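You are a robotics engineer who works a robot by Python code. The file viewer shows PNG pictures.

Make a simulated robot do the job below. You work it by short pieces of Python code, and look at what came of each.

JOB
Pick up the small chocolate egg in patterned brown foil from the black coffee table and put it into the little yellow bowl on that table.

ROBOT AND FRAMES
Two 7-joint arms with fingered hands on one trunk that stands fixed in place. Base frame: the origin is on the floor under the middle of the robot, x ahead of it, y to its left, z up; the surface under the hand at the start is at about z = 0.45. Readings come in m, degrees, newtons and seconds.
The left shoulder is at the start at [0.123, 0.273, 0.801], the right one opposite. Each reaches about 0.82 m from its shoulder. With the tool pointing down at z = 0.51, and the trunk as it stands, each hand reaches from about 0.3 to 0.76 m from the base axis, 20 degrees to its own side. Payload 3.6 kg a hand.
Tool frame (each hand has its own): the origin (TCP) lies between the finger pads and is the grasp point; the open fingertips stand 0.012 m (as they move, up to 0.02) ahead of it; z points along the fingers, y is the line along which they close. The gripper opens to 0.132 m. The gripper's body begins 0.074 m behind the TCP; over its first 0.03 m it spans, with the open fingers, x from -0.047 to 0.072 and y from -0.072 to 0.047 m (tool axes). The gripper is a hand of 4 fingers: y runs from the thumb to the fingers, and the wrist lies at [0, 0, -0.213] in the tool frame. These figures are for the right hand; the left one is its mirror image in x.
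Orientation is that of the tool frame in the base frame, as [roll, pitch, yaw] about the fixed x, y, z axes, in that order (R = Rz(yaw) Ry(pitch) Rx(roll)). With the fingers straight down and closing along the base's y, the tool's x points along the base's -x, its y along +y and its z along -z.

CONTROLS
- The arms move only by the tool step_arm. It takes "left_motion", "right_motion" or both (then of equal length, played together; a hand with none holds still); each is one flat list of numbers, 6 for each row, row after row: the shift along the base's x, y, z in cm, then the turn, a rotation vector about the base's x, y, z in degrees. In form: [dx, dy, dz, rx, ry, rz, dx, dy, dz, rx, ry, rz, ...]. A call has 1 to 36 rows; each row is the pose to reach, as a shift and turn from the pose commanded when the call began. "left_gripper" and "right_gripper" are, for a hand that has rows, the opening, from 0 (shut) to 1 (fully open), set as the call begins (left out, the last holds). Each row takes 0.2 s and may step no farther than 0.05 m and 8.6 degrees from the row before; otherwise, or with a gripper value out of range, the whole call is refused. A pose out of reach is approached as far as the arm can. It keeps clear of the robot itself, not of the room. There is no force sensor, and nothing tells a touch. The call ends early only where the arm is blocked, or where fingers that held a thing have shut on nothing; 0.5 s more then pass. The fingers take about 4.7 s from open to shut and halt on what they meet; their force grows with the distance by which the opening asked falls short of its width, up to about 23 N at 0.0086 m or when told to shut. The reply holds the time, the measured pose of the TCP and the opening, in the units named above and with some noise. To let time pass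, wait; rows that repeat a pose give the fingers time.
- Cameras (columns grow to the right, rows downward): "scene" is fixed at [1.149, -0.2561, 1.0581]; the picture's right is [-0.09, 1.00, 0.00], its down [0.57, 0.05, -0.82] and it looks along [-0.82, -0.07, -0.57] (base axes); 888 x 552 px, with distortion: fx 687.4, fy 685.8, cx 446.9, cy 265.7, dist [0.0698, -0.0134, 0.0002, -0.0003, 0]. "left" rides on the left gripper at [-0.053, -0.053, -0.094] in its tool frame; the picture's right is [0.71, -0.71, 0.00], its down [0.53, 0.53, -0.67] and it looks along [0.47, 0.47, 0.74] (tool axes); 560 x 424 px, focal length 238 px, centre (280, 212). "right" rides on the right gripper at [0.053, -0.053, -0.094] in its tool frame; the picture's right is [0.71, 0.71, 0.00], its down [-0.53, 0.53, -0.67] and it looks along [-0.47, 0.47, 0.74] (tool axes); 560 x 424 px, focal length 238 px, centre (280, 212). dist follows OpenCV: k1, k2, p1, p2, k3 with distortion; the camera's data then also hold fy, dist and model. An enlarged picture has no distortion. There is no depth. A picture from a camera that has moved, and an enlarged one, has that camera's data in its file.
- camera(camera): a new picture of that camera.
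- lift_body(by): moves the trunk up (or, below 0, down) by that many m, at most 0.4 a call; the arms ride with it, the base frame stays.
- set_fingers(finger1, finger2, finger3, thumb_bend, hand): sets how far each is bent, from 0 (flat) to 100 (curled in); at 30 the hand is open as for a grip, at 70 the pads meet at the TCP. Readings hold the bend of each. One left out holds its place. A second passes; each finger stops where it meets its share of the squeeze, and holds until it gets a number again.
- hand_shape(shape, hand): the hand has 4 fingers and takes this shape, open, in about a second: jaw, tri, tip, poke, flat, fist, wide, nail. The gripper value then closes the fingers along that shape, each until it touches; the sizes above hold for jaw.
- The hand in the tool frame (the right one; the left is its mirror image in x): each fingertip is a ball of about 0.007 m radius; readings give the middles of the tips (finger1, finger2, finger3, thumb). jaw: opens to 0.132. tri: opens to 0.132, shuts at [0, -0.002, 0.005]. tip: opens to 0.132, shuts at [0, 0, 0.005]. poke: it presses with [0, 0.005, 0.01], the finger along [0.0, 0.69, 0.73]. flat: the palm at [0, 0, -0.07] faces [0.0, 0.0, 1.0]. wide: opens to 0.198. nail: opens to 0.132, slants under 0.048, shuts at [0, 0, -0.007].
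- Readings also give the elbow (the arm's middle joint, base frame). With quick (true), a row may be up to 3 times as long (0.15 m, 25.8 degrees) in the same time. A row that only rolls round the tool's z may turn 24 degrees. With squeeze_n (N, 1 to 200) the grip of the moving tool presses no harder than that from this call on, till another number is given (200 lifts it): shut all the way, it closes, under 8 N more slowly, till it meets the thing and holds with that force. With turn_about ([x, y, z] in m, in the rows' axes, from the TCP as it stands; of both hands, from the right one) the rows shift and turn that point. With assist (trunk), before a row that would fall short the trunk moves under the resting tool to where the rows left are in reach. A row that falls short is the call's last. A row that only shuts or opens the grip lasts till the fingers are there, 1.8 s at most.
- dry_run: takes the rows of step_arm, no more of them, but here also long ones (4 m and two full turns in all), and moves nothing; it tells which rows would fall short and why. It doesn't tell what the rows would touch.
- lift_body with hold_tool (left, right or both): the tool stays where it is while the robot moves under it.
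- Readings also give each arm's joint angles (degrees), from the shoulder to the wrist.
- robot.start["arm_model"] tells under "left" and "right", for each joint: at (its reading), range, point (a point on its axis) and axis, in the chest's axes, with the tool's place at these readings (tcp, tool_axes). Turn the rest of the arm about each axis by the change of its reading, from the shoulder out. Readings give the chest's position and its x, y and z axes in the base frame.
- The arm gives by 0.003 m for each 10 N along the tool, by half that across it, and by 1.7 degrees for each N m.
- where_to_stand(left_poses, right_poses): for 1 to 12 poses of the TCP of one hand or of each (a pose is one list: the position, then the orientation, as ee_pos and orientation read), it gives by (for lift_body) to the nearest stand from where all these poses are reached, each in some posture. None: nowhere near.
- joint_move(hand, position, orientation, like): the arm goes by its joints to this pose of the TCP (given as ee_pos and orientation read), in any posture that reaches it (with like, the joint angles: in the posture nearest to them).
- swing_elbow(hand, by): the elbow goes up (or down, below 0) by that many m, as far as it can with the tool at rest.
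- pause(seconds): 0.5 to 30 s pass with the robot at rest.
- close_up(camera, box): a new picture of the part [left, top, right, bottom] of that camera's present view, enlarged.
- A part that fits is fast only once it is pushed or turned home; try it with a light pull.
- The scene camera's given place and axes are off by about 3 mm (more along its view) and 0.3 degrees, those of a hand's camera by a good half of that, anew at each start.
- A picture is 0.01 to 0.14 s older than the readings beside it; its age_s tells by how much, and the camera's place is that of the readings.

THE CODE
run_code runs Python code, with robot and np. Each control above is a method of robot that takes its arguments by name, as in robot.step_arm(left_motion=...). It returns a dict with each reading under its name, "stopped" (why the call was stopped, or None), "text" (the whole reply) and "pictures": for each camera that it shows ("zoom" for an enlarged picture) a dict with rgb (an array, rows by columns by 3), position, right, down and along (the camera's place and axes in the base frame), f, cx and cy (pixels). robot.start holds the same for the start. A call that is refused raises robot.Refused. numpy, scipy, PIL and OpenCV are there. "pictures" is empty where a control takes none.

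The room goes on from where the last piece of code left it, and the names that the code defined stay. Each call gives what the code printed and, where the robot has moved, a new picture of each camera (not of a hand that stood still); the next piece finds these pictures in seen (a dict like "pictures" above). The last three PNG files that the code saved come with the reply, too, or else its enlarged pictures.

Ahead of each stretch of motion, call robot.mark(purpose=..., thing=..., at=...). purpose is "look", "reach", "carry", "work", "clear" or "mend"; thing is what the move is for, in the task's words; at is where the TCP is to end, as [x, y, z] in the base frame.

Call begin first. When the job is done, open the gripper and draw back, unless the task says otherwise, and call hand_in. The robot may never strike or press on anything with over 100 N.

Request:
begin()

```text
The code runs in /workdir/runs/start0.
time_s: 0.0
left_ee_pos: [0.2904, -0.0078, 0.7898]
left_orientation: [-179.9, 0.0, 180.0]
left_gripper_width: 0.132
left_shape: jaw
left_bend: [30.0, 30.0, 30.0, 30.0]
left_fingertips: [[-0.0726, 0.0001, 0.0049], [-0.0001, 0.0732, 0.0052], [0.0725, -0.0006, 0.0046], [0.0004, -0.074, 0.0051]]
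left_joint angles: [129.2, 26.0, -49.2, 111.9, -62.2, 106.4, 32.6]
left_elbow: [0.4126, 0.2326, 0.9085]
right_ee_pos: [0.3829, -0.4151, 0.7899]
right_orientation: [180.0, -0.1, 180.0]
right_gripper_width: 0.1321
right_shape: jaw
right_bend: [30.0, 30.0, 30.0, 30.0]
right_fingertips: [[0.0724, 0.0, 0.005], [-0.0002, 0.0727, 0.0051], [-0.0715, 0.0005, 0.0054], [0.0003, -0.0726, 0.0048]]
right_joint angles: [54.2, 117.9, -4.7, 114.5, 125.4, -102.8, -54.5]
right_elbow: [0.1434, -0.5553, 0.9246]
trunk travel left (down, up): [-0.061, 0.614]
chest position: [0.0799, 0.0007, 0.7835]
chest axes: [[0.9272, 0.0002, -0.3745], [-0.0002, 1.0, 0.0001], [0.3745, 0.0, 0.9272]]
at 0 s; pictures: scene, right, left
```

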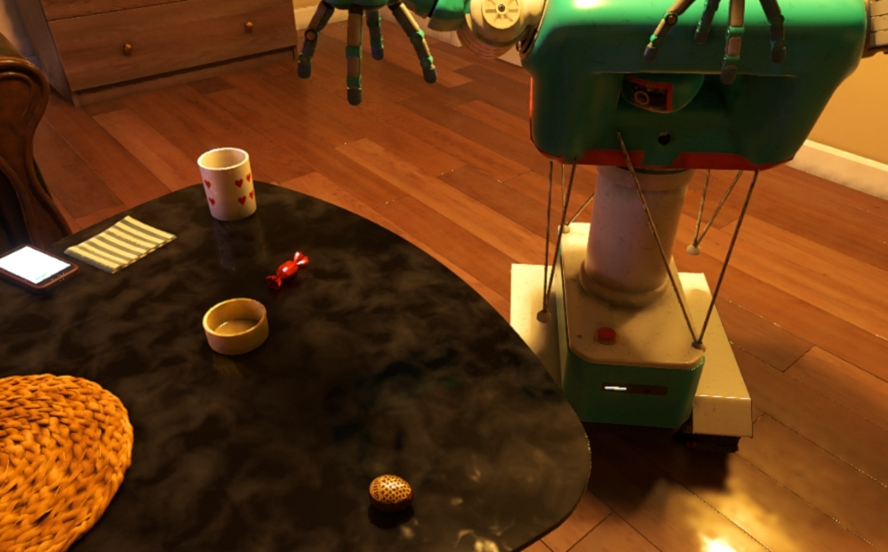

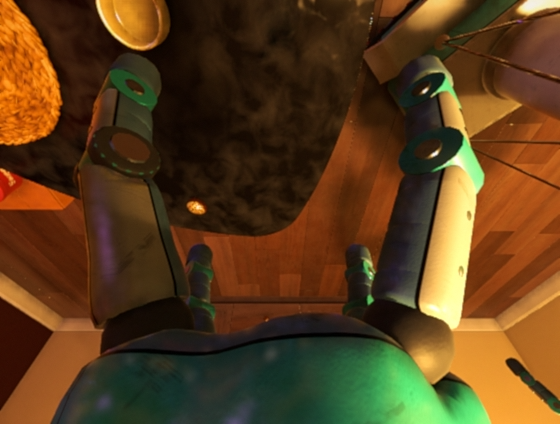

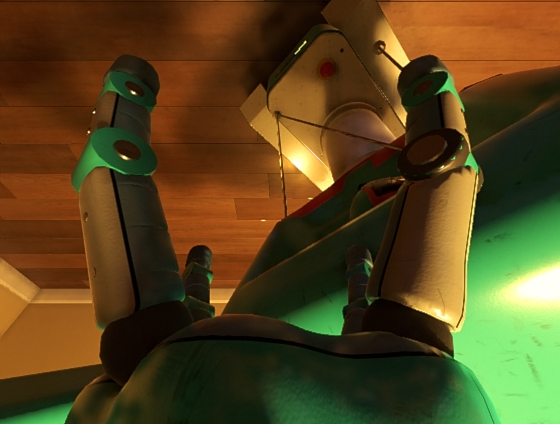

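```python
import numpy as np, cv2
from PIL import Image
print(robot.start.keys())
P=robot.start['pictures']
for k,v in P.items():
    print(k,{a:b for a,b in v.items() if a!='rgb'})
z1=robot.close_up(camera='scene',box=[350,460,430,530])['pictures']['zoom']
z2=robot.close_up(camera='scene',box=[185,280,290,370])['pictures']['zoom']
z3=robot.close_up(camera='right',box=[166,183,226,233])['pictures']['zoom']
for i,z in enumerate([z1,z2,z3]):
    print({a:b for a,b in z.items() if a!='rgb'}, z['rgb'].shape)
    Image.fromarray(z['rgb']).save(f'z{i}.png')
print(robot.start['arm_model'])
```

```text
dict_keys(['stopped', 'text', 'time_s', 'left_ee_pos', 'left_orientation', 'left_gripper_width', 'left_shape', 'left_bend', 'left_fingertips', 'left_joint angles', 'left_elbow', 'right_ee_pos', 'right_orientation', 'right_gripper_width', 'right_shape', 'right_bend', 'right_fingertips', 'right_joint angles', 'right_elbow', 'trunk travel left (down, up)', 'chest position', 'chest axes', 'pictures', 'arm_model'])
scene {'position': array([ 1.149 , -0.2561,  1.0581]), 'right': array([-0.0892,  0.996 ,  0.    ]), 'down': array([ 0.5701,  0.051 , -0.82  ]), 'along': array([-0.8167, -0.0731, -0.5724]), 'f': 687.4, 'cx': 446.9, 'cy': 265.7, 'fy': 685.8, 'dist': array([ 0.0698, -0.0134,  0.0002, -0.0003,  0.    ]), 'model': 'radial', 'age_s': 0.108}
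right {'position': array([ 0.3291, -0.4687,  0.8843]), 'right': array([-7.065e-01,  7.078e-01,  5.000e-04]), 'down': array([0.5277, 0.5263, 0.6667]), 'along': array([ 0.4716,  0.4713, -0.7453]), 'f': 237.6, 'cx': 280.0, 'cy': 212.0, 'age_s': 0.125}
left {'position': array([ 0.3421, -0.0607,  0.8846]), 'right': array([-0.7088, -0.7055,  0.0014]), 'down': array([-0.5227,  0.5264,  0.6706]), 'along': array([-0.4739,  0.4745, -0.7418]), 'f': 237.6, 'cx': 280.0, 'cy': 212.0, 'age_s': 0.101}
{'position': array([ 1.149 , -0.2561,  1.0581]), 'right': array([-0.0892,  0.996 ,  0.    ]), 'down': array([ 0.5701,  0.051 , -0.82  ]), 'along': array([-0.8167, -0.0731, -0.5724]), 'f': 5487.0, 'cx': 894.7, 'cy': -1544.0, 'age_s': 0.108} (549, 888, 3)
{'position': array([ 1.149 , -0.2561,  1.0581]), 'right': array([-0.0892,  0.996 ,  0.    ]), 'down': array([ 0.5701,  0.051 , -0.82  ]), 'along': array([-0.8167, -0.0731, -0.5724]), 'f': 4205.5, 'cx': 1714.3, 'cy': -86.7, 'age_s': 0.108} (549, 888, 3)
{'position': array([ 0.3291, -0.4687,  0.8843]), 'right': array([-7.065e-01,  7.078e-01,  5.000e-04]), 'down': array([0.5277, 0.5263, 0.6667]), 'along': array([ 0.4716,  0.4713, -0.7453]), 'f': 2014.8, 'cx': 992.3, 'cy': 245.9, 'age_s': 0.125} (424, 560, 3)
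{'left': {'at': [129.24, 25.99, -49.19, 111.9, -62.15, 106.41, 32.62], 'range': [[-66.0, 170.0], [-23.0, 147.0], [-147.0, 147.0], [2.0, 144.0], [-164.0, 164.0], [-115.0, 115.0], [-172.0, 172.0]], 'point': [[0.0187, 0.2146, 0.0012], [0.0342, 0.273, 0.0325], [0.1058, 0.2693, 0.0927], [0.2633, 0.2351, 0.2429], [0.2265, 0.15, 0.2702], [0.1117, -0.0081, 0.2836], [0.1323, -0.0081, 0.2326]], 'axis': [[0.0003, -0.9554, -0.2955], [-0.6334, -0.2288, 0.7392], [-0.7647, 0.0386, -0.6432], [0.5569, -0.4625, -0.6899], [0.586, 0.8075, -0.0683], [0.7806, -0.5398, 0.315], [-0.3742, 0.0, 0.9274]], 'slides': [False, False, False, False, False, False, False], 'tcp': [0.1914, -0.0082, 0.0862], 'tool_axes': [[-0.9274, 0.0008, -0.3742], [0.0008, 1.0, 0.0003], [0.3742, 0.0, -0.9274]]}, 'right': {'at': [54.18, 117.87, -4.75, 114.47, 125.36, -102.85, -54.47], 'range': [[-66.0, 170.0], [-23.0, 147.0], [-147.0, 147.0], [2.0, 144.0], [-164.0, 164.0], [-115.0, 115.0], [-172.0, 172.0]], 'point': [[0.0186, -0.2145, 0.0012], [0.0349, -0.2801, 0.0092], [0.0208, -0.365, 0.046], [0.0068, -0.5569, 0.1534], [0.0708, -0.5262, 0.219], [0.1986, -0.4152, 0.3175], [0.2192, -0.4152, 0.2665]], 'axis': [[-0.0003, -0.9553, 0.2956], [-0.5845, -0.2396, -0.7752], [-0.1507, -0.9067, 0.3939], [-0.7462, 0.3657, 0.5564], [0.6527, 0.5668, 0.5028], [0.539, -0.8137, 0.2175], [0.374, -0.0002, -0.9274]], 'slides': [False, False, False, False, False, False, False], 'tcp': [0.2783, -0.4152, 0.1201], 'tool_axes': [[-0.9274, -0.0001, -0.374], [-0.0001, 1.0, -0.0002], [0.374, -0.0002, -0.9274]]}}
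at 0 s; pictures: z0.png, z1.png, z2.png
```

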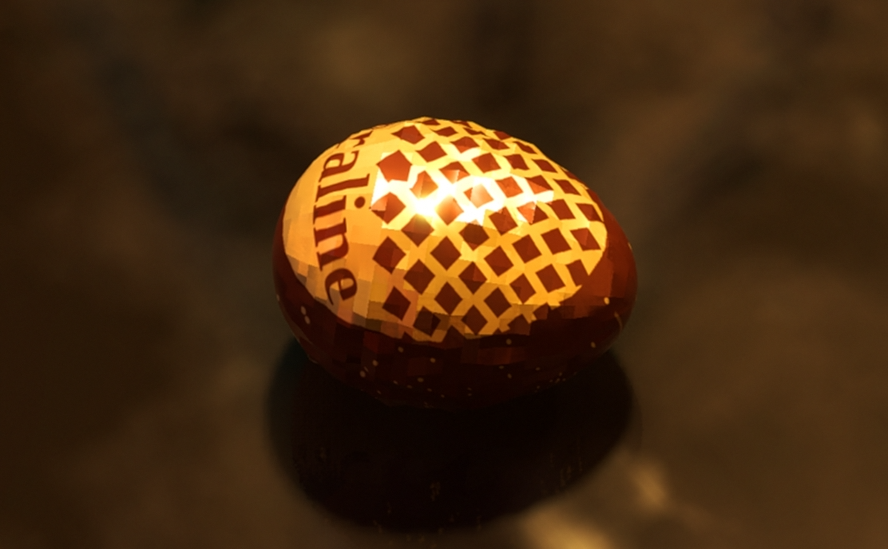

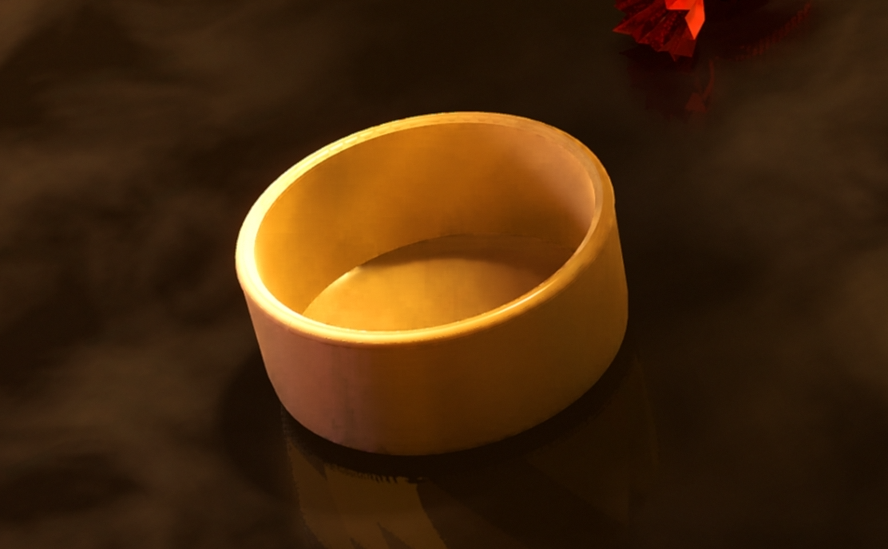

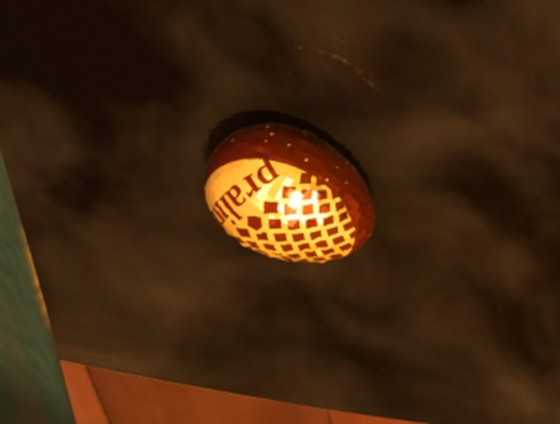

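```python
def ray(c,u,v):
    if 'dist' in c:
        K=np.array([[c['f'],0,c['cx']],[0,c['fy'],c['cy']],[0,0,1]])
        x,y=cv2.undistortPoints(np.array([[[u,v]]],float),K,np.array(c['dist']))[0,0]
    else:
        x,y=(u-c['cx'])/c['f'],(v-c['cy'])/c['f']
    d=c['along']+x*c['right']+y*c['down']
    return np.array(c['position']),d/np.linalg.norm(d)
def proj(c,p):
    q=np.atleast_2d(p)-c['position']
    x=q@c['right']/(q@c['along']);y=q@c['down']/(q@c['along'])
    if 'dist' in c:
        k1,k2,p1,p2,k3=c['dist'];r2=x*x+y*y;s=1+k1*r2+k2*r2*r2
        x,y=x*s+2*p1*x*y+p2*(r2+2*x*x),y*s+p1*(r2+2*y*y)+2*p2*x*y
    return np.stack([c['cx']+c['f']*x,c['cy']+c.get('fy',c['f'])*y],-1)
def tri(rs):
    A=np.zeros((3,3));b=np.zeros(3)
    for o,d in rs:
        M=np.eye(3)-np.outer(d,d);A+=M;b+=M@o
    p=np.linalg.solve(A,b)
    return p,[np.linalg.norm(np.cross(p-o,d)) for o,d in rs]
def onz(c,u,v,z):
    o,d=ray(c,u,v);return o+d*(z-o[2])/d[2]
p,e=tri([ray(z1,455,263),ray(z3,290,193)]);print(p,e)
print(np.linalg.norm(p-z1['position']), (p-z1['position'])@z1['along']*363/z1['f'],(p-z1['position'])@z1['along']*290/z1['f'])
z4=robot.close_up(camera='right',box=[80,0,190,80])['pictures']['zoom']
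print({a:b for a,b in z4.items() if a!='rgb'})
```

```text
[ 0.71340812 -0.35254046  0.46754233] [np.float64(0.0010617037364548572), np.float64(0.0010617037364549385)]
0.7401347256523052 0.046364560253458434 0.037040557778245026
{'position': array([ 0.3291, -0.4687,  0.8843]), 'right': array([-7.065e-01,  7.078e-01,  5.000e-04]), 'down': array([0.5277, 0.5263, 0.6667]), 'along': array([ 0.4716,  0.4713, -0.7453]), 'f': 1209.5, 'cx': 1018.2, 'cy': 1079.3, 'age_s': 0.125}
at 0 s; pictures: 005_zoom.png
```

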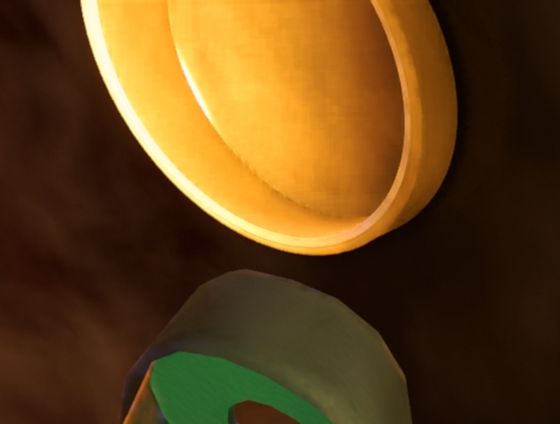

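```python
from scipy.optimize import least_squares
from scipy.spatial.transform import Rotation as Rot
rim2=[(236,262),(250,212),(300,161),(380,124),(470,111),(550,125),(600,161),(614,200),(540,302),(450,336),(380,344),(300,333),(255,303)]
base2=[(283,405),(330,441),(410,455),(500,440),(580,398),(620,349)]
rim4=[(82,10),(110,95),(160,175),(230,232),(310,255),(370,240),(421,125),(405,45)]
base4=[(457,110),(445,40),(445,175)]
def res(x):
    cx,cy,zt,zb,r,rb=x;o=[]
    for c,pts,z,rr in[(z2,rim2,zt,r),(z2,base2,zb,rb),(z4,rim4,zt,r),(z4,base4,zb,rb)]:
        for u,v in pts:
            q=onz(c,u,v,z);o.append(np.hypot(q[0]-cx,q[1]-cy)-rr)
    return o
s=least_squares(res,[0.5,-0.6,0.485,0.45,0.04,0.04]);print(s.x,np.abs(s.fun).max())
bowl=s.x
# egg
e1=[(274,255),(285,200),(320,153),(375,125),(430,117),(490,128),(550,160),(600,202),(630,245),(637,285),(620,335),(570,375),(500,402),(440,409),(380,400),(320,368),(285,315)]
e3=[(205,185),(212,155),(240,130),(275,123),(315,137),(350,165),(371,200),(374,225),(355,252),(315,263),(270,257),(230,235)]
def eres(x,views):
    c=x[:3];a,b,yaw=x[3:6]
    R=Rot.from_euler('z',yaw).as_matrix();S=np.diag([1/a,1/b,1/b])@R.T;o=[]
    for i,(cam,pts) in enumerate(views):
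        for u,v in pts:
            oo,d=ray(cam,u,v)
            if i==0: oo=oo+x[6]*cam['right']
            oo=S@(oo-c);d=S@d;d/=np.linalg.norm(d)
            o.append((np.linalg.norm(np.cross(oo,d))-1)*b)
    return o
s=least_squares(eres,[*p,0.023,0.018,1.5,0],args=([(z1,e1),(z3,e3)],));print(s.x,np.degrees(s.x[5]),np.abs(s.fun).max())
egg=s.x
sc=P['scene']
for n,uv in dict(candy=(288,271),mug=(233,210),mat=(133,435),edge=(590,470),edge2=(520,550)).items(): print(n,onz(sc,*uv,0.455))
```

```text
[ 0.47468827 -0.59439147  0.48694933  0.45415715  0.03939611  0.03736216] 0.0010709218374592294
[ 7.13964183e-01 -3.53177633e-01  4.68164543e-01  2.33526127e-02
  1.73318936e-02  1.51061866e+00 -9.98449358e-04] 86.55207385120609 0.0010272555975965243
candy [ 0.32384522 -0.57088807  0.455     ]
mug [ 0.15411363 -0.71465057  0.455     ]
mat [ 0.64980178 -0.65301634  0.455     ]
edge [ 0.6552933  -0.14686648  0.455     ]
edge2 [ 0.75548912 -0.22124755  0.455     ]
at 0 s; pictures: none, as the robot has not moved
```

```python
zh=robot.close_up(camera='scene',box=[270,0,470,125])['pictures']['zoom']
zl=robot.close_up(camera='scene',box=[620,0,810,110])['pictures']['zoom']
for yaw in [180,135,90,-135,-90]:
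    try:
        r=robot.where_to_stand(right_poses=[[0.714,-0.353,0.472,180,0,yaw],[0.714,-0.353,0.55,180,0,yaw],[0.475,-0.594,0.48,180,0,yaw]])
        print(yaw,r['text'])
    except Exception as e: print(yaw,e)
```

```text
180 by: None
135 by: None
90 by: None
-135 by: None
-90 by: None
at 0 s; pictures: scene, 006_zoom.png, 007_zoom.png
```

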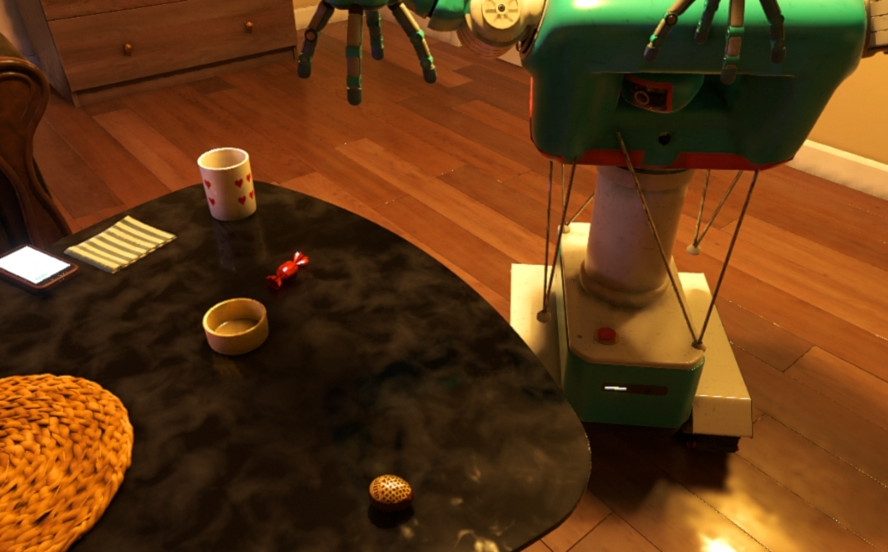

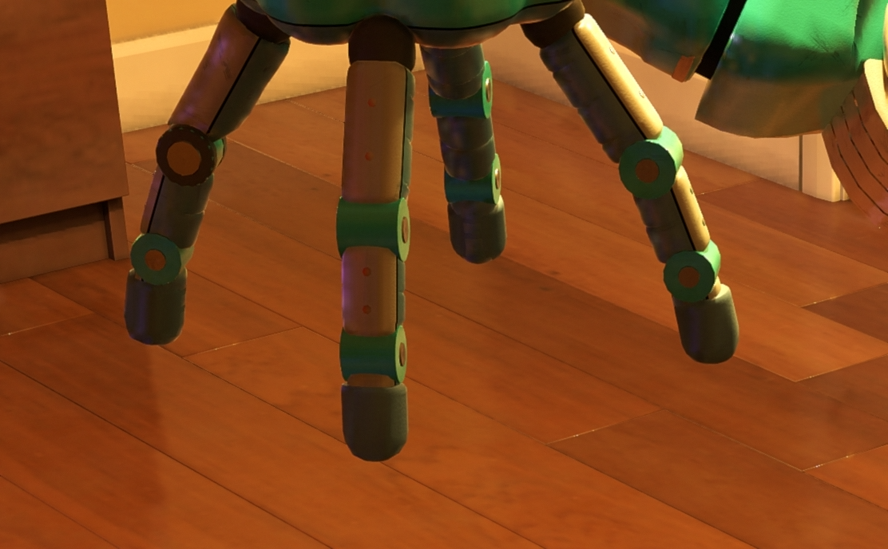

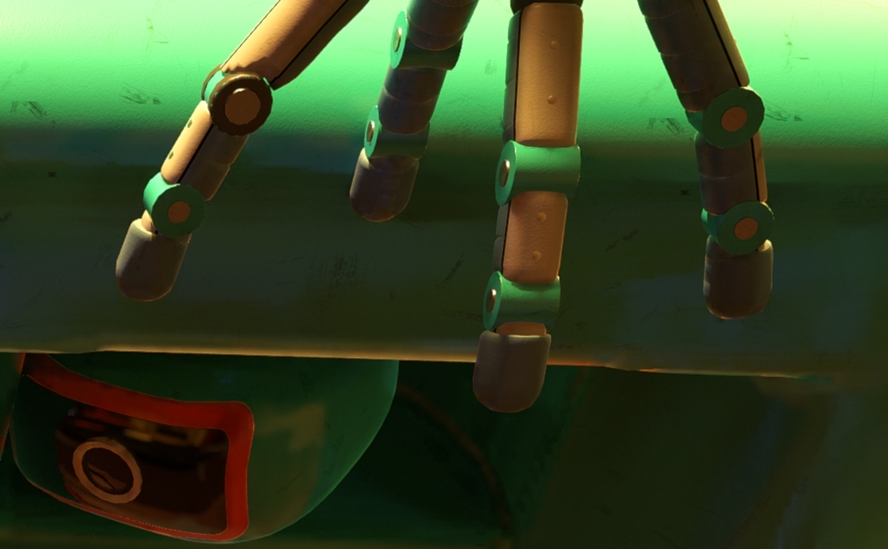

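```python
inner=[(255,255),(270,208),(320,162),(400,130),(470,123),(540,135),(585,168),(595,205),(575,252),(520,297),(440,326),(370,331),(300,315),(265,285)]
print(np.round([np.hypot(*(onz(z2,u,v,bowl[2])[:2]-bowl[:2])) for u,v in inner],4))
fl=[(305,312),(340,275),(400,247),(460,235),(520,236),(570,247)]
for z in [0.454,0.457,0.460,0.463]: print(z,np.round([np.hypot(*(onz(z2,u,v,z)[:2]-bowl[:2])) for u,v in fl],4))
def onx(c,u,v,x):
    o,d=ray(c,u,v);return o+d*(x-o[0])/d[0]
T=np.array(robot.start['right_ee_pos'])
for uv,dx in [((184,158),.009),((155,260),.008),((155,315),0),((647,170),.009),((689,277),.008),((709,335),0)]:
    print(np.round(onx(zh,*uv,T[0]+dx)-T,4))
def Rof(o): return Rot.from_euler('xyz',o,degrees=True)
R0=Rof(robot.start['right_orientation'])
Rd=Rof([180,0,180])
for yaw in [86.5,-93.5]:
  for tilt in [6,10,14,18]:
    Rg=Rot.from_rotvec(np.radians(-tilt)*np.array([np.sin(np.radians(3.5)),np.cos(np.radians(3.5)),0]))*Rot.from_euler('z',yaw,degrees=True)*Rd
    g=np.array([0.714,-0.354,0.478]);pre=g-0.07*Rg.as_matrix()[:,2]
    Rb=Rot.from_euler('z',yaw,degrees=True)*Rd
    rows=[]
    for pp,RR in [(pre,Rg),(g,Rg),(g+[-0.01,0,0.07],Rg),(np.array([0.475,-0.594,0.55]),Rb),(np.array([0.475,-0.594,0.49]),Rb)]:
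        rows+=list((pp-T)*100)+list(np.degrees((RR*R0.inv()).as_rotvec()))
    print(yaw,tilt,np.round(Rg.as_matrix()[:,2],2),robot.dry_run(right_motion=[float(a) for a in rows])['text'])
```

```text
[0.0349 0.035  0.0353 0.0354 0.0353 0.0357 0.0359 0.0358 0.0358 0.0357
 0.0356 0.0353 0.0352 0.0349]
0.454 [0.0359 0.0376 0.0376 0.0371 0.0367 0.0374]
0.457 [0.0336 0.0343 0.0337 0.0332 0.0335 0.035 ]
0.46 [0.0316 0.0311 0.0298 0.0294 0.0303 0.0329]
0.463 [0.0299 0.0281 0.026  0.0256 0.0273 0.0312]
[ 0.009  -0.0596  0.0382]
[ 0.008  -0.0704  0.0117]
[ 0.     -0.0746 -0.0056]
[0.009  0.0575 0.0383]
[0.008  0.0674 0.0114]
[ 0.      0.0713 -0.0063]
86.5 6 [ 0.1  -0.01 -0.99] every row is in reach
right fingertips at the last pose, as now bent (base frame): [[0.47, -0.666, 0.486], [0.403, -0.59, 0.486], [0.479, -0.522, 0.486], [0.547, -0.599, 0.486]]
86.5 10 [ 0.17 -0.01 -0.98] every row is in reach
right fingertips at the last pose, as now bent (base frame): [[0.47, -0.666, 0.486], [0.403, -0.59, 0.486], [0.479, -0.522, 0.486], [0.547, -0.599, 0.486]]
86.5 14 [ 0.24 -0.01 -0.97] every row is in reach
right fingertips at the last pose, as now bent (base frame): [[0.47, -0.666, 0.486], [0.403, -0.59, 0.486], [0.479, -0.522, 0.486], [0.547, -0.599, 0.486]]
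86.5 18 [ 0.31 -0.02 -0.95] every row is in reach
right fingertips at the last pose, as now bent (base frame): [[0.47, -0.666, 0.486], [0.403, -0.59, 0.486], [0.479, -0.522, 0.486], [0.547, -0.599, 0.486]]
-93.5 6 [ 0.1  -0.01 -0.99] every row is in reach
right fingertips at the last pose, as now bent (base frame): [[0.479, -0.522, 0.486], [0.546, -0.599, 0.486], [0.47, -0.666, 0.486], [0.402, -0.59, 0.486]]
-93.5 10 [ 0.17 -0.01 -0.98] every row is in reach
right fingertips at the last pose, as now bent (base frame): [[0.479, -0.522, 0.486], [0.546, -0.599, 0.486], [0.47, -0.666, 0.486], [0.402, -0.59, 0.486]]
-93.5 14 [ 0.24 -0.01 -0.97] every row is in reach
right fingertips at the last pose, as now bent (base frame): [[0.479, -0.522, 0.486], [0.546, -0.599, 0.486], [0.47, -0.666, 0.486], [0.402, -0.59, 0.486]]
-93.5 18 [ 0.31 -0.02 -0.95] every row is in reach
right fingertips at the last pose, as now bent (base frame): [[0.479, -0.522, 0.486], [0.546, -0.599, 0.486], [0.47, -0.666, 0.486], [0.402, -0.59, 0.486]]
at 0 s; pictures: scene
```

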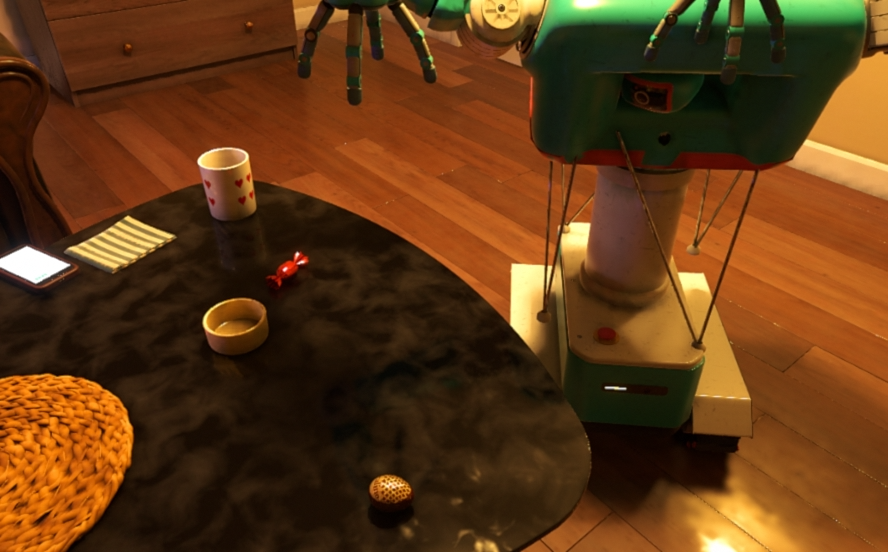

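```python
cur_p=T.copy();cur_R=R0
def rows_for(ps,Rs):
    o=[]
    for pp,RR in zip(ps,Rs): o+=list((pp-cur_p)*100)+list(np.degrees((RR*cur_R.inv()).as_rotvec()))
    return [float(a) for a in o]
def play(ps,Rs,**kw):
    global cur_p,cur_R
    r=robot.step_arm(right_motion=rows_for(ps,Rs),**kw)
    cur_p=np.array(ps[-1]);cur_R=Rs[-1]
    show(r);return r
def show(r):
    print({k:v for k,v in r.items() if k.startswith('right') or k in('stopped','time_s','chest position')})
def line(p1,R1,n):
    t=np.arange(1,n+1)/n;s=t*t*(3-2*t)
    rv=(R1*cur_R.inv()).as_rotvec()
    return [cur_p+(p1-cur_p)*a for a in s],[Rot.from_rotvec(rv*a)*cur_R for a in s]
yaw=-93.5;tilt=10
Rg=Rot.from_rotvec(np.radians(-tilt)*np.array([np.sin(np.radians(3.5)),np.cos(np.radians(3.5)),0]))*Rot.from_euler('z',yaw,degrees=True)*Rd
g=np.array([0.714,-0.354,0.478]);pre=g-0.06*Rg.as_matrix()[:,2]
robot.mark(purpose='reach',thing='chocolate egg',at=[float(a) for a in g])
show(robot.hand_shape(shape='tip',hand='right'))
r=play(*line(pre,Rg,18),right_gripper=0.45)
```

```text
{'stopped': None, 'time_s': 0.9, 'right_ee_pos': [0.3826, -0.4153, 0.7895], 'right_orientation': [180.0, -0.1, 180.0], 'right_gripper_width': 0.1321, 'right_shape': 'tip', 'right_bend': [8.0, 30.0, 8.0, 30.0], 'right_fingertips': [[0.095, -0.0005, -0.0081], [-0.0002, 0.0727, 0.0051], [-0.0948, 0.0, -0.0081], [0.0003, -0.0726, 0.0048]], 'right_joint angles': [54.5, 117.9, -5.2, 114.6, 125.4, -102.8, -54.5], 'right_elbow': [0.1434, -0.5553, 0.9246], 'chest position': [0.0799, 0.0007, 0.7835]}
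{'stopped': None, 'time_s': 6.0, 'right_ee_pos': [0.7041, -0.3536, 0.5371], 'right_orientation': [169.9, 0.1, 86.5], 'right_gripper_width': 0.0592, 'right_shape': 'tip', 'right_bend': [6.0, 52.0, 6.0, 52.0], 'right_fingertips': [[0.0953, -0.0001, -0.0094], [-0.0005, 0.0356, 0.0051], [-0.0963, 0.0005, -0.0098], [-0.0003, -0.0369, 0.0046]], 'right_joint angles': [87.9, 54.0, -53.7, 59.7, 73.2, -83.4, 26.3], 'right_elbow': [0.3865, -0.4363, 0.7439], "right joints allow a turn about the tool's z of": [150.0, -200.0], 'chest position': [0.08, 0.0006, 0.7837]}
at 6 s; pictures: scene, right
```

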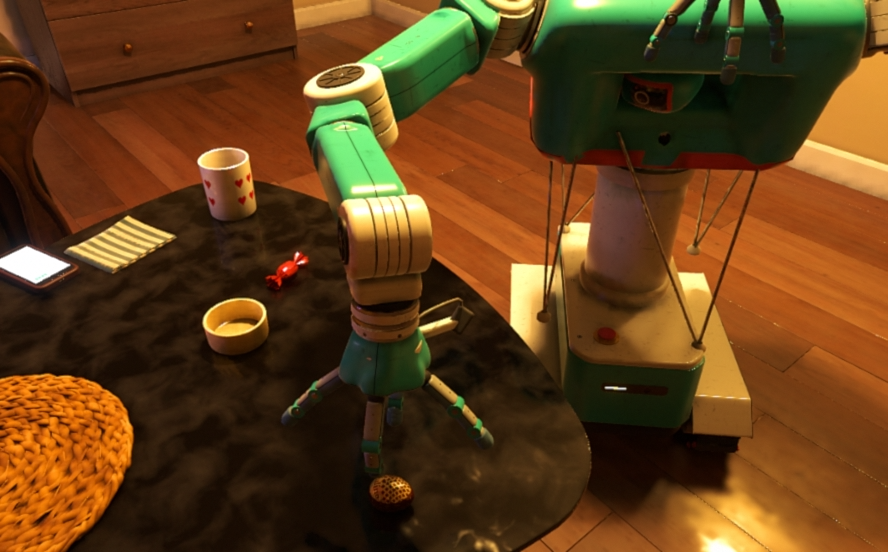

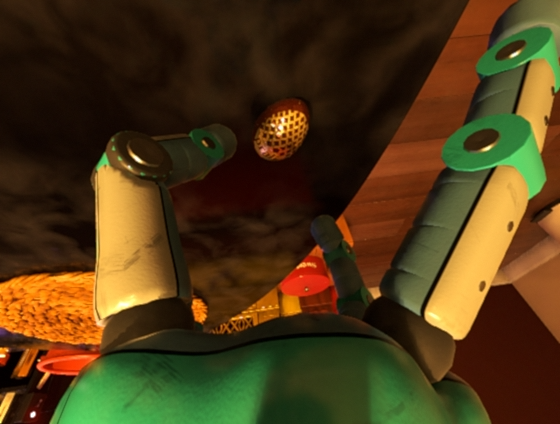

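```python
z5=robot.close_up(camera='right',box=[227,87,337,170])['pictures']['zoom']
z6=robot.close_up(camera='scene',box=[270,380,510,530])['pictures']['zoom']
def eggpts(x):
    th,ph=np.meshgrid(np.linspace(0,np.pi,60),np.linspace(0,2*np.pi,120))
    q=np.stack([x[3]*np.cos(th),x[4]*np.sin(th)*np.cos(ph),x[4]*np.sin(th)*np.sin(ph)],-1).reshape(-1,3)
    return Rot.from_euler('z',x[5]).apply(q)+x[:3]
tips=Rof(r['right_orientation']).apply(r['right_fingertips'])+r['right_ee_pos']
for n,c in [('a',z5),('b',z6)]:
    im=np.ascontiguousarray((255*(c['rgb']/255.)**0.7).astype(np.uint8))
    cv2.polylines(im,[cv2.convexHull(proj(c,eggpts(egg)).astype(np.int32))],True,(0,255,255),1)
    for q in proj(c,tips): cv2.circle(im,tuple(int(a) for a in q),3,(255,0,255),-1)
    Image.fromarray(im).save(n+'.png')
```

```text
at 6 s; pictures: a.png, b.png
```

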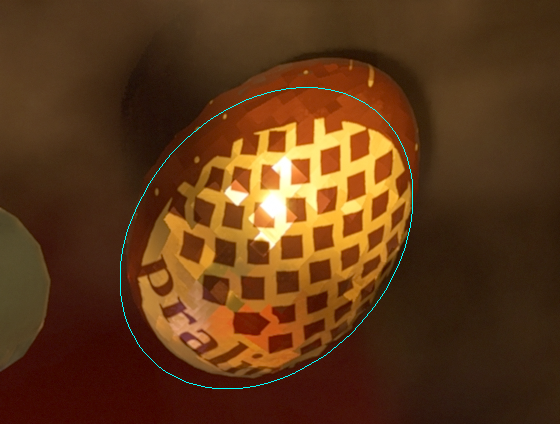

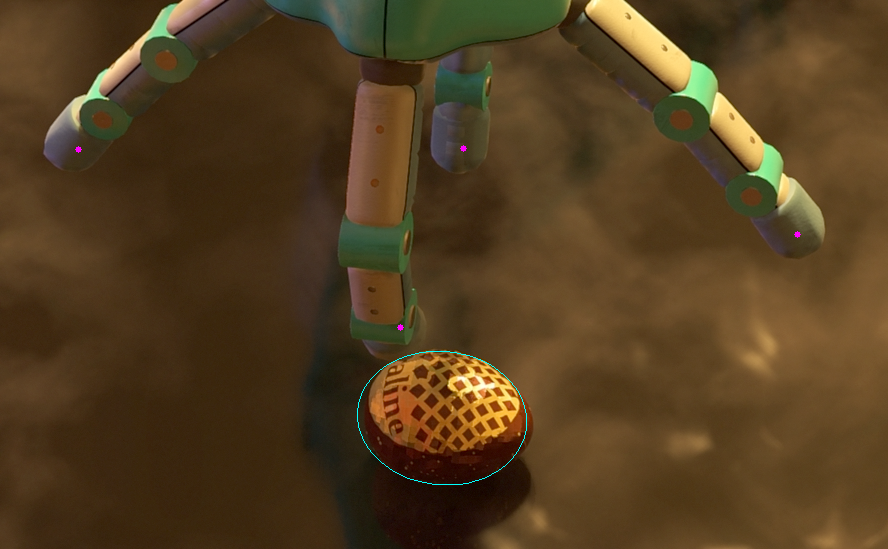

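```python
e5=[(129,275),(135,225),(160,165),(210,103),(270,70),(330,58),(375,68),(408,100),(420,150),(413,210),(388,275),(345,330),(290,367),(235,377),(180,358),(143,320)]
for views in ([(z1,e1),(z5,e5)],[(z1,e1),(z3,e3),(z5,e5)]):
    s=least_squares(lambda x:eres(x,views)+[x[6]*1.0],egg);print(np.round(s.x,4),np.degrees(s.x[5]),np.abs(s.fun).max())
    s=least_squares(lambda x:eres(x,views)+[x[6]*30.0],egg);print(np.round(s.x,4),np.degrees(s.x[5]),np.abs(s.fun).max())
# check hand camera against fingertips
z7=robot.close_up(camera='right',box=[180,95,380,246])['pictures']['zoom']
im=np.ascontiguousarray((255*(z7['rgb']/255.)**0.6).astype(np.uint8))
for t in tips[[1,3]]:
    cv2.polylines(im,[cv2.convexHull(proj(z7,eggpts([*t,.007,.007,0])).astype(np.int32))],True,(0,255,255),1)
Image.fromarray(im).save('a.png')
print(z5['position'],z7['position'],seen['right']['position'])
```

```text
[ 7.1330e-01 -3.5060e-01  4.6750e-01  2.3700e-02  1.7300e-02  1.5514e+00
  1.4000e-03] 88.88644103199866 0.0014161151914332604
[ 0.7134 -0.3514  0.4673  0.0239  0.0173  1.5564  0.    ] 89.17729747193228 0.0015108459363952032
[ 7.1360e-01 -3.5160e-01  4.6760e-01  2.3800e-02  1.7200e-02  1.5662e+00
  5.0000e-04] 89.7381550001851 0.0016502349793288055
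[ 0.7137 -0.3518  0.4676  0.0238  0.0172  1.5676  0.    ] 89.81739841728887 0.001744404296755431
[ 0.6386 -0.296   0.6207] [ 0.6386 -0.296   0.6207] [ 0.6386 -0.296   0.6207]
at 6 s; pictures: a.png
```

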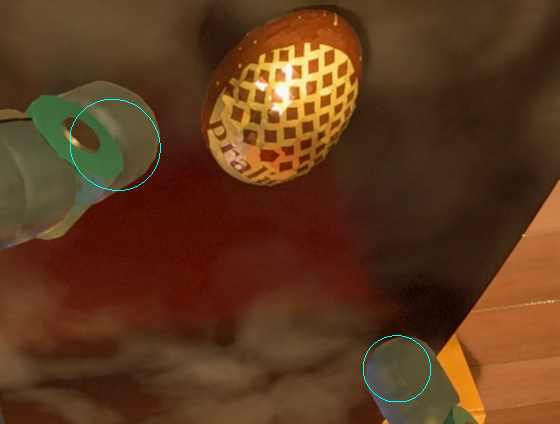

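```python
Rg=Rot.from_euler('z',1.5,degrees=True)*Rg
pc=np.array([0.7131,-0.3528,0.4685])
g=pc-0.005*Rg.as_matrix()[:,2]
robot.mark(purpose='reach',thing='chocolate egg',at=[float(a) for a in g])
r=play(*line(g,Rg,7))
r=play([cur_p],[cur_R],right_gripper=0.0,squeeze_n=5)
z8=robot.close_up(camera='right',box=[190,130,370,266])['pictures']['zoom']
z9=robot.close_up(camera='scene',box=[310,430,480,536])['pictures']['zoom']
```

```text
{'stopped': None, 'time_s': 8.5, 'right_ee_pos': [0.7113, -0.352, 0.4756], 'right_orientation': [170.3, 0.0, 88.0], 'right_gripper_width': 0.0592, 'right_shape': 'tip', 'right_bend': [6.0, 52.0, 6.0, 52.0], 'right_fingertips': [[0.0953, -0.0001, -0.0094], [-0.0005, 0.0356, 0.0051], [-0.0963, 0.0005, -0.0098], [-0.0003, -0.0369, 0.0046]], 'right_joint angles': [84.7, 48.4, -54.3, 51.1, 71.2, -77.1, 20.8], 'right_elbow': [0.3924, -0.4168, 0.7117], "right joints allow a turn about the tool's z of": [150.0, -190.0], 'chest position': [0.08, 0.0007, 0.7837]}
{'stopped': None, 'time_s': 10.4, 'right_ee_pos': [0.7113, -0.3519, 0.4755], 'right_orientation': [170.3, 0.0, 88.0], 'right_gripper_width': 0.0306, 'right_shape': 'tip', 'right_bend': [13.0, 60.0, 13.0, 61.0], 'right_fingertips': [[0.0903, 0.0001, -0.0044], [-0.0001, 0.0236, 0.0046], [-0.0903, -0.0002, -0.0037], [0.0001, -0.0209, 0.0057]], 'right_joint angles': [84.7, 48.4, -54.3, 51.0, 71.2, -77.1, 20.8], 'right_elbow': [0.3924, -0.4168, 0.7117], "right joints allow a turn about the tool's z of": [150.0, -190.0], 'chest position': [0.0801, 0.0007, 0.7836]}
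at 10 s; pictures: scene, right, 031_zoom.png, 032_zoom.png
```

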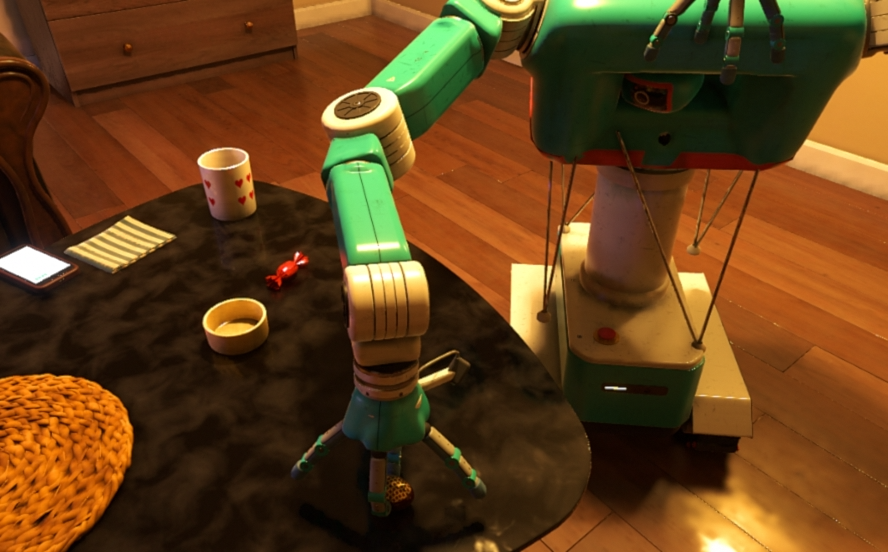

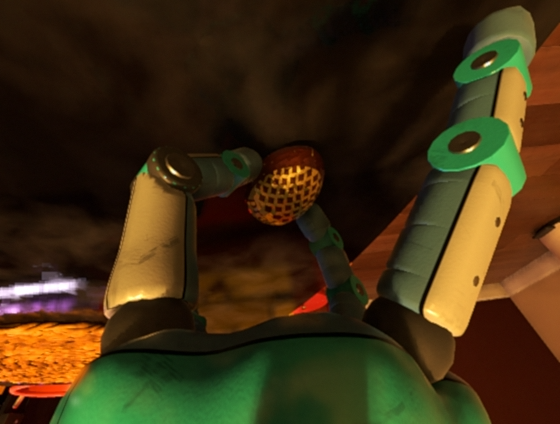

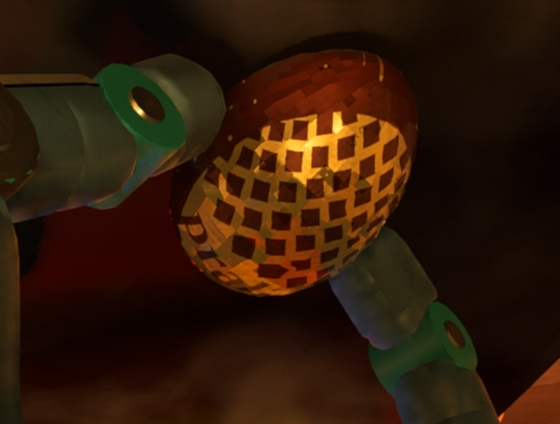

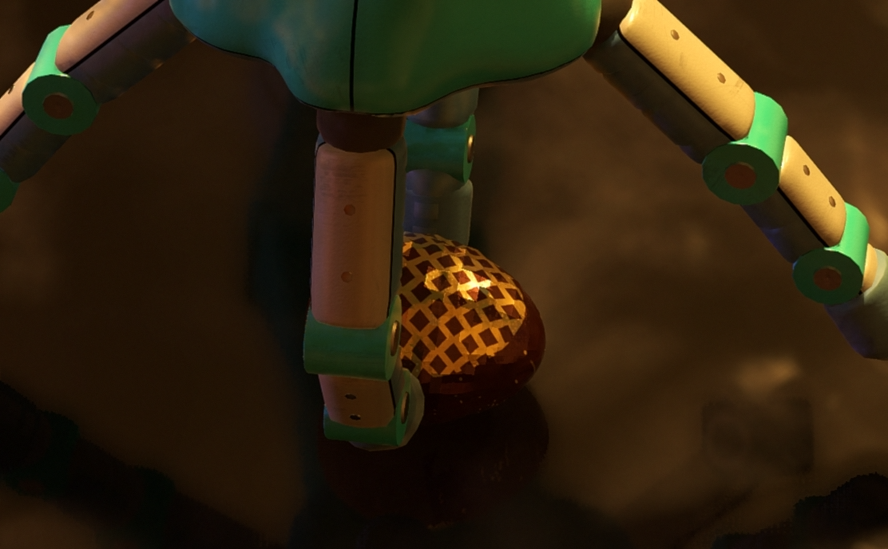

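```python
robot.mark(purpose='carry',thing='chocolate egg',at=[0.475,-0.594,0.488])
r=play(*line(cur_p+np.array([-0.008,-0.003,0.045]),Rg,5))
z10=robot.close_up(camera='right',box=[190,130,370,266])['pictures']['zoom']
```

```text
{'stopped': None, 'time_s': 11.9, 'right_ee_pos': [0.7029, -0.3575, 0.5192], 'right_orientation': [170.3, 0.1, 88.0], 'right_gripper_width': 0.0305, 'right_shape': 'tip', 'right_bend': [18.0, 60.0, 18.0, 61.0], 'right_fingertips': [[0.0838, -0.0002, -0.0002], [-0.0001, 0.0236, 0.0046], [-0.0841, -0.0005, 0.0012], [0.0001, -0.0209, 0.0057]], 'right_joint angles': [87.0, 53.7, -54.7, 58.5, 73.8, -81.5, 24.0], 'right_elbow': [0.3896, -0.4357, 0.7381], "right joints allow a turn about the tool's z of": [150.0, -190.0], 'chest position': [0.0803, 0.0007, 0.783]}
at 12 s; pictures: scene, right, 035_zoom.png
```

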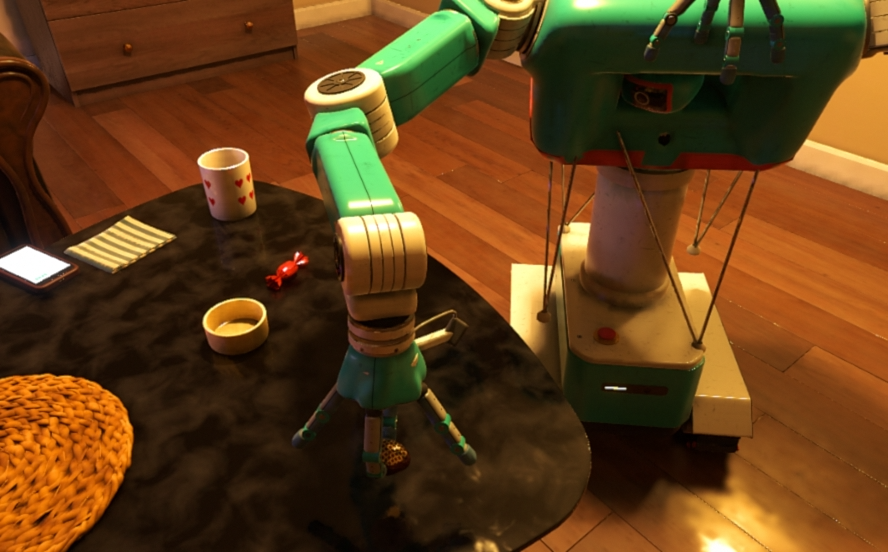

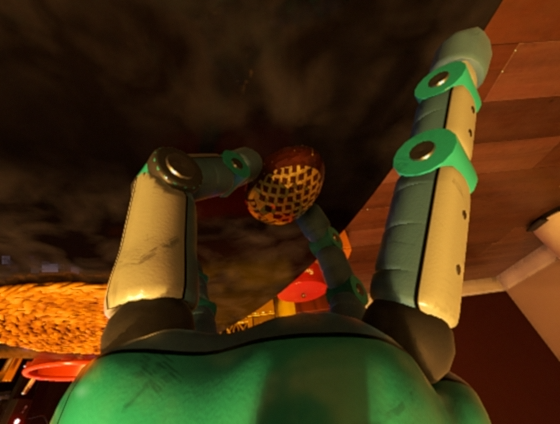

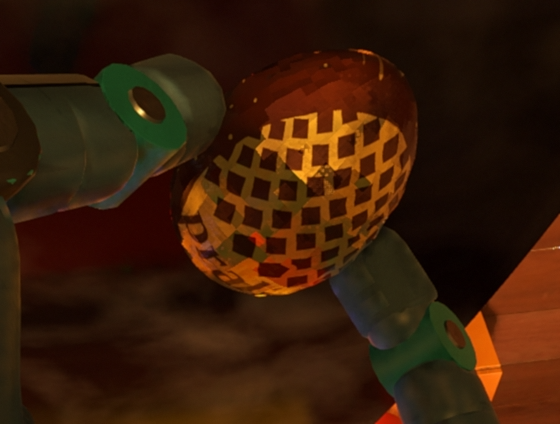

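```python
Rb=Rof([180,0,88])
ps,Rs=line(np.array([0.4735,-0.594,0.53]),Rb,15)
t=np.arange(1,16)/15
ps=[p_+np.array([0,0,0.02*np.sin(np.pi*a)]) for p_,a in zip(ps,t)]
r=play(ps,Rs)
z11=robot.close_up(camera='right',box=[170,70,400,244])['pictures']['zoom']
z12=robot.close_up(camera='scene',box=[130,230,340,361])['pictures']['zoom']
```

```text
{'stopped': None, 'time_s': 15.3, 'right_ee_pos': [0.4736, -0.5931, 0.533], 'right_orientation': [-179.9, 0.1, 88.2], 'right_gripper_width': 0.0305, 'right_shape': 'tip', 'right_bend': [18.0, 60.0, 18.0, 61.0], 'right_fingertips': [[0.0838, -0.0002, -0.0002], [-0.0001, 0.0236, 0.0046], [-0.0841, -0.0005, 0.0012], [0.0001, -0.0209, 0.0057]], 'right_joint angles': [52.2, 100.6, -46.7, 86.6, 101.4, -72.9, 5.1], 'right_elbow': [0.1949, -0.5794, 0.8302], "right joints allow a turn about the tool's z of": [160.0, -170.0], 'chest position': [0.0785, -0.001, 0.7851]}
at 15 s; pictures: scene, right, 038_zoom.png, 039_zoom.png
```

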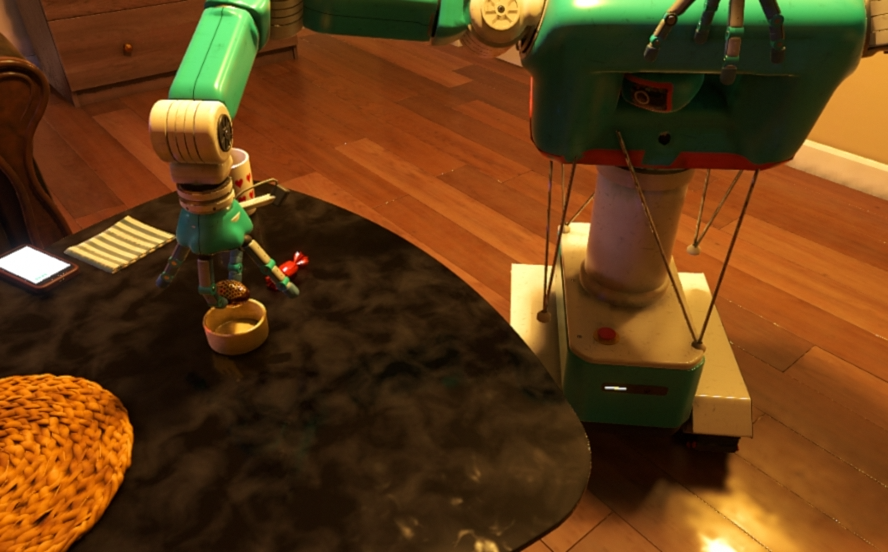

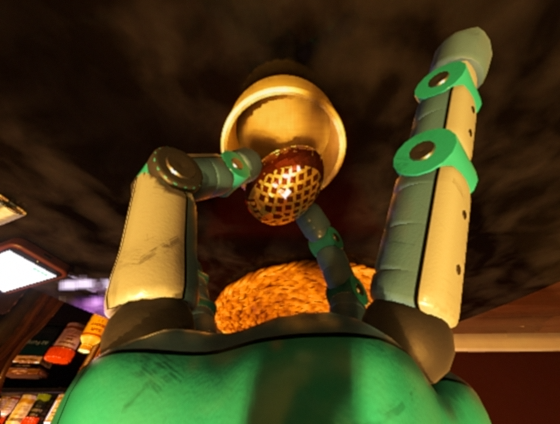

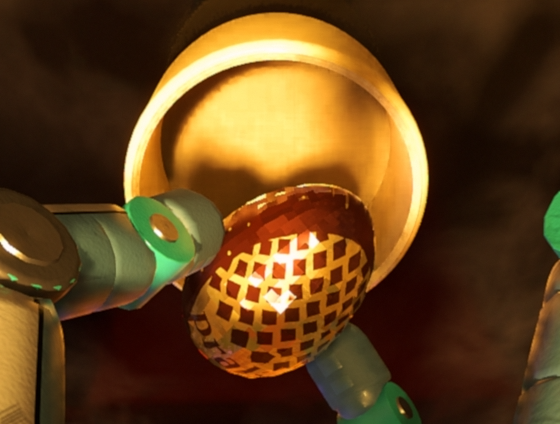

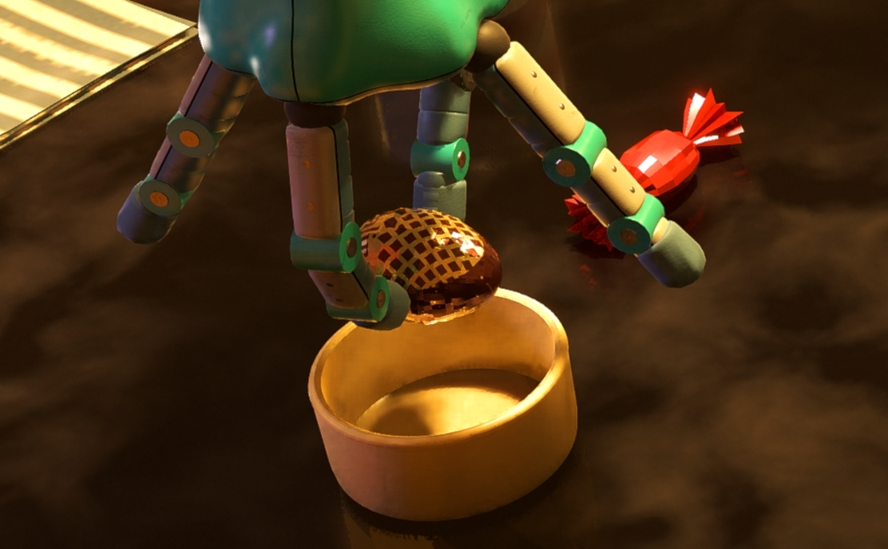

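```python
rim11=[(124,180),(130,140),(155,92),(200,56),(270,40),(340,55),(390,95),(420,140),(428,185),(418,235),(390,273)]
base11=[(200,35),(270,13),(330,25),(370,55)]
def res(x):
    cx,cy,zt,zb,r_,rb=x;o=[]
    for c,pts,z,rr in[(z2,rim2,zt,r_),(z2,base2,zb,rb),(z11,rim11,zt,r_),(z11,base11,zb,rb)]:
        for u,v in pts:
            q=onz(c,u,v,z);o.append(np.hypot(q[0]-cx,q[1]-cy)-rr)
    return o
s=least_squares(res,bowl);print(s.x,np.abs(s.fun).max());bowl2=s.x
s=least_squares(lambda x:[np.hypot(*(onz(z11,u,v,x[2])[:2]-x[:2]))-bowl2[4] for u,v in rim11],bowl2[:3]);print(s.x,np.abs(s.fun).max())
Rt=Rof(r['right_orientation']);Tt=np.array(r['right_ee_pos'])
def intool(c,u,v,x):
    o,d=ray(c,u,v);o=Rt.inv().apply(o-Tt);d=Rt.inv().apply(d);return np.round(o+d*(x-o[0])/d[0],4)
print('thumb dist',intool(z11,165,227,.008),'mid',intool(z11,20,240,.009),intool(z12,461,158,.009))
print('f2 dist',intool(z11,403,408,.008),intool(z12,381,298,.008),'mid',intool(z12,352,247,.009))
print('thumb disc',[intool(z11,u,v,.0075) for u,v in [(125,205),(150,197),(185,225),(192,255),(165,257),(140,233)]])
print(cur_p)
```

```text
[ 0.47506921 -0.59374278  0.48732064  0.45542479  0.03950794  0.03805301] 0.00100186290635889
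[ 0.47482809 -0.59373624  0.48847745] 0.0008826871276338619
thumb dist [ 0.008  -0.0315 -0.0157] mid [ 0.009  -0.0479 -0.0393] [ 0.009  -0.0214 -0.0174]
f2 dist [ 0.008   0.0293 -0.0138] [ 0.008   0.0422 -0.0122] mid [ 0.009   0.0529 -0.0388]
thumb disc [array([ 0.0075, -0.0382, -0.017 ]), array([ 0.0075, -0.035 , -0.0102]), array([ 0.0075, -0.0279, -0.0102]), array([ 0.0075, -0.0257, -0.0165]), array([ 0.0075, -0.0301, -0.0218]), array([ 0.0075, -0.0348, -0.0207])]
[ 0.4735 -0.594   0.53  ]
at 15 s; pictures: none, as the robot has not moved
```

```python
tgt=np.array([0.4748,-0.5940,0.4905])
robot.mark(purpose='carry',thing='chocolate egg',at=[float(a) for a in tgt])
r=play(*line(cur_p+(tgt-Tt),Rb,7))
z13=robot.close_up(camera='right',box=[170,90,400,264])['pictures']['zoom']
z14=robot.close_up(camera='scene',box=[160,270,310,363])['pictures']['zoom']
```

```text
{'stopped': None, 'time_s': 17.0, 'right_ee_pos': [0.4742, -0.5941, 0.4878], 'right_orientation': [-179.8, 0.2, 88.1], 'right_gripper_width': 0.0305, 'right_shape': 'tip', 'right_bend': [18.0, 60.0, 18.0, 61.0], 'right_fingertips': [[0.0838, -0.0002, -0.0002], [-0.0001, 0.0236, 0.0046], [-0.0841, -0.0005, 0.0012], [0.0001, -0.0209, 0.0057]], 'right_joint angles': [49.7, 96.6, -48.0, 84.7, 98.7, -68.9, 5.2], 'right_elbow': [0.2017, -0.5773, 0.8032], "right joints allow a turn about the tool's z of": [160.0, -170.0], 'chest position': [0.0786, -0.0011, 0.7851]}
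at 17 s; pictures: scene, right, 042_zoom.png, 043_zoom.png
```

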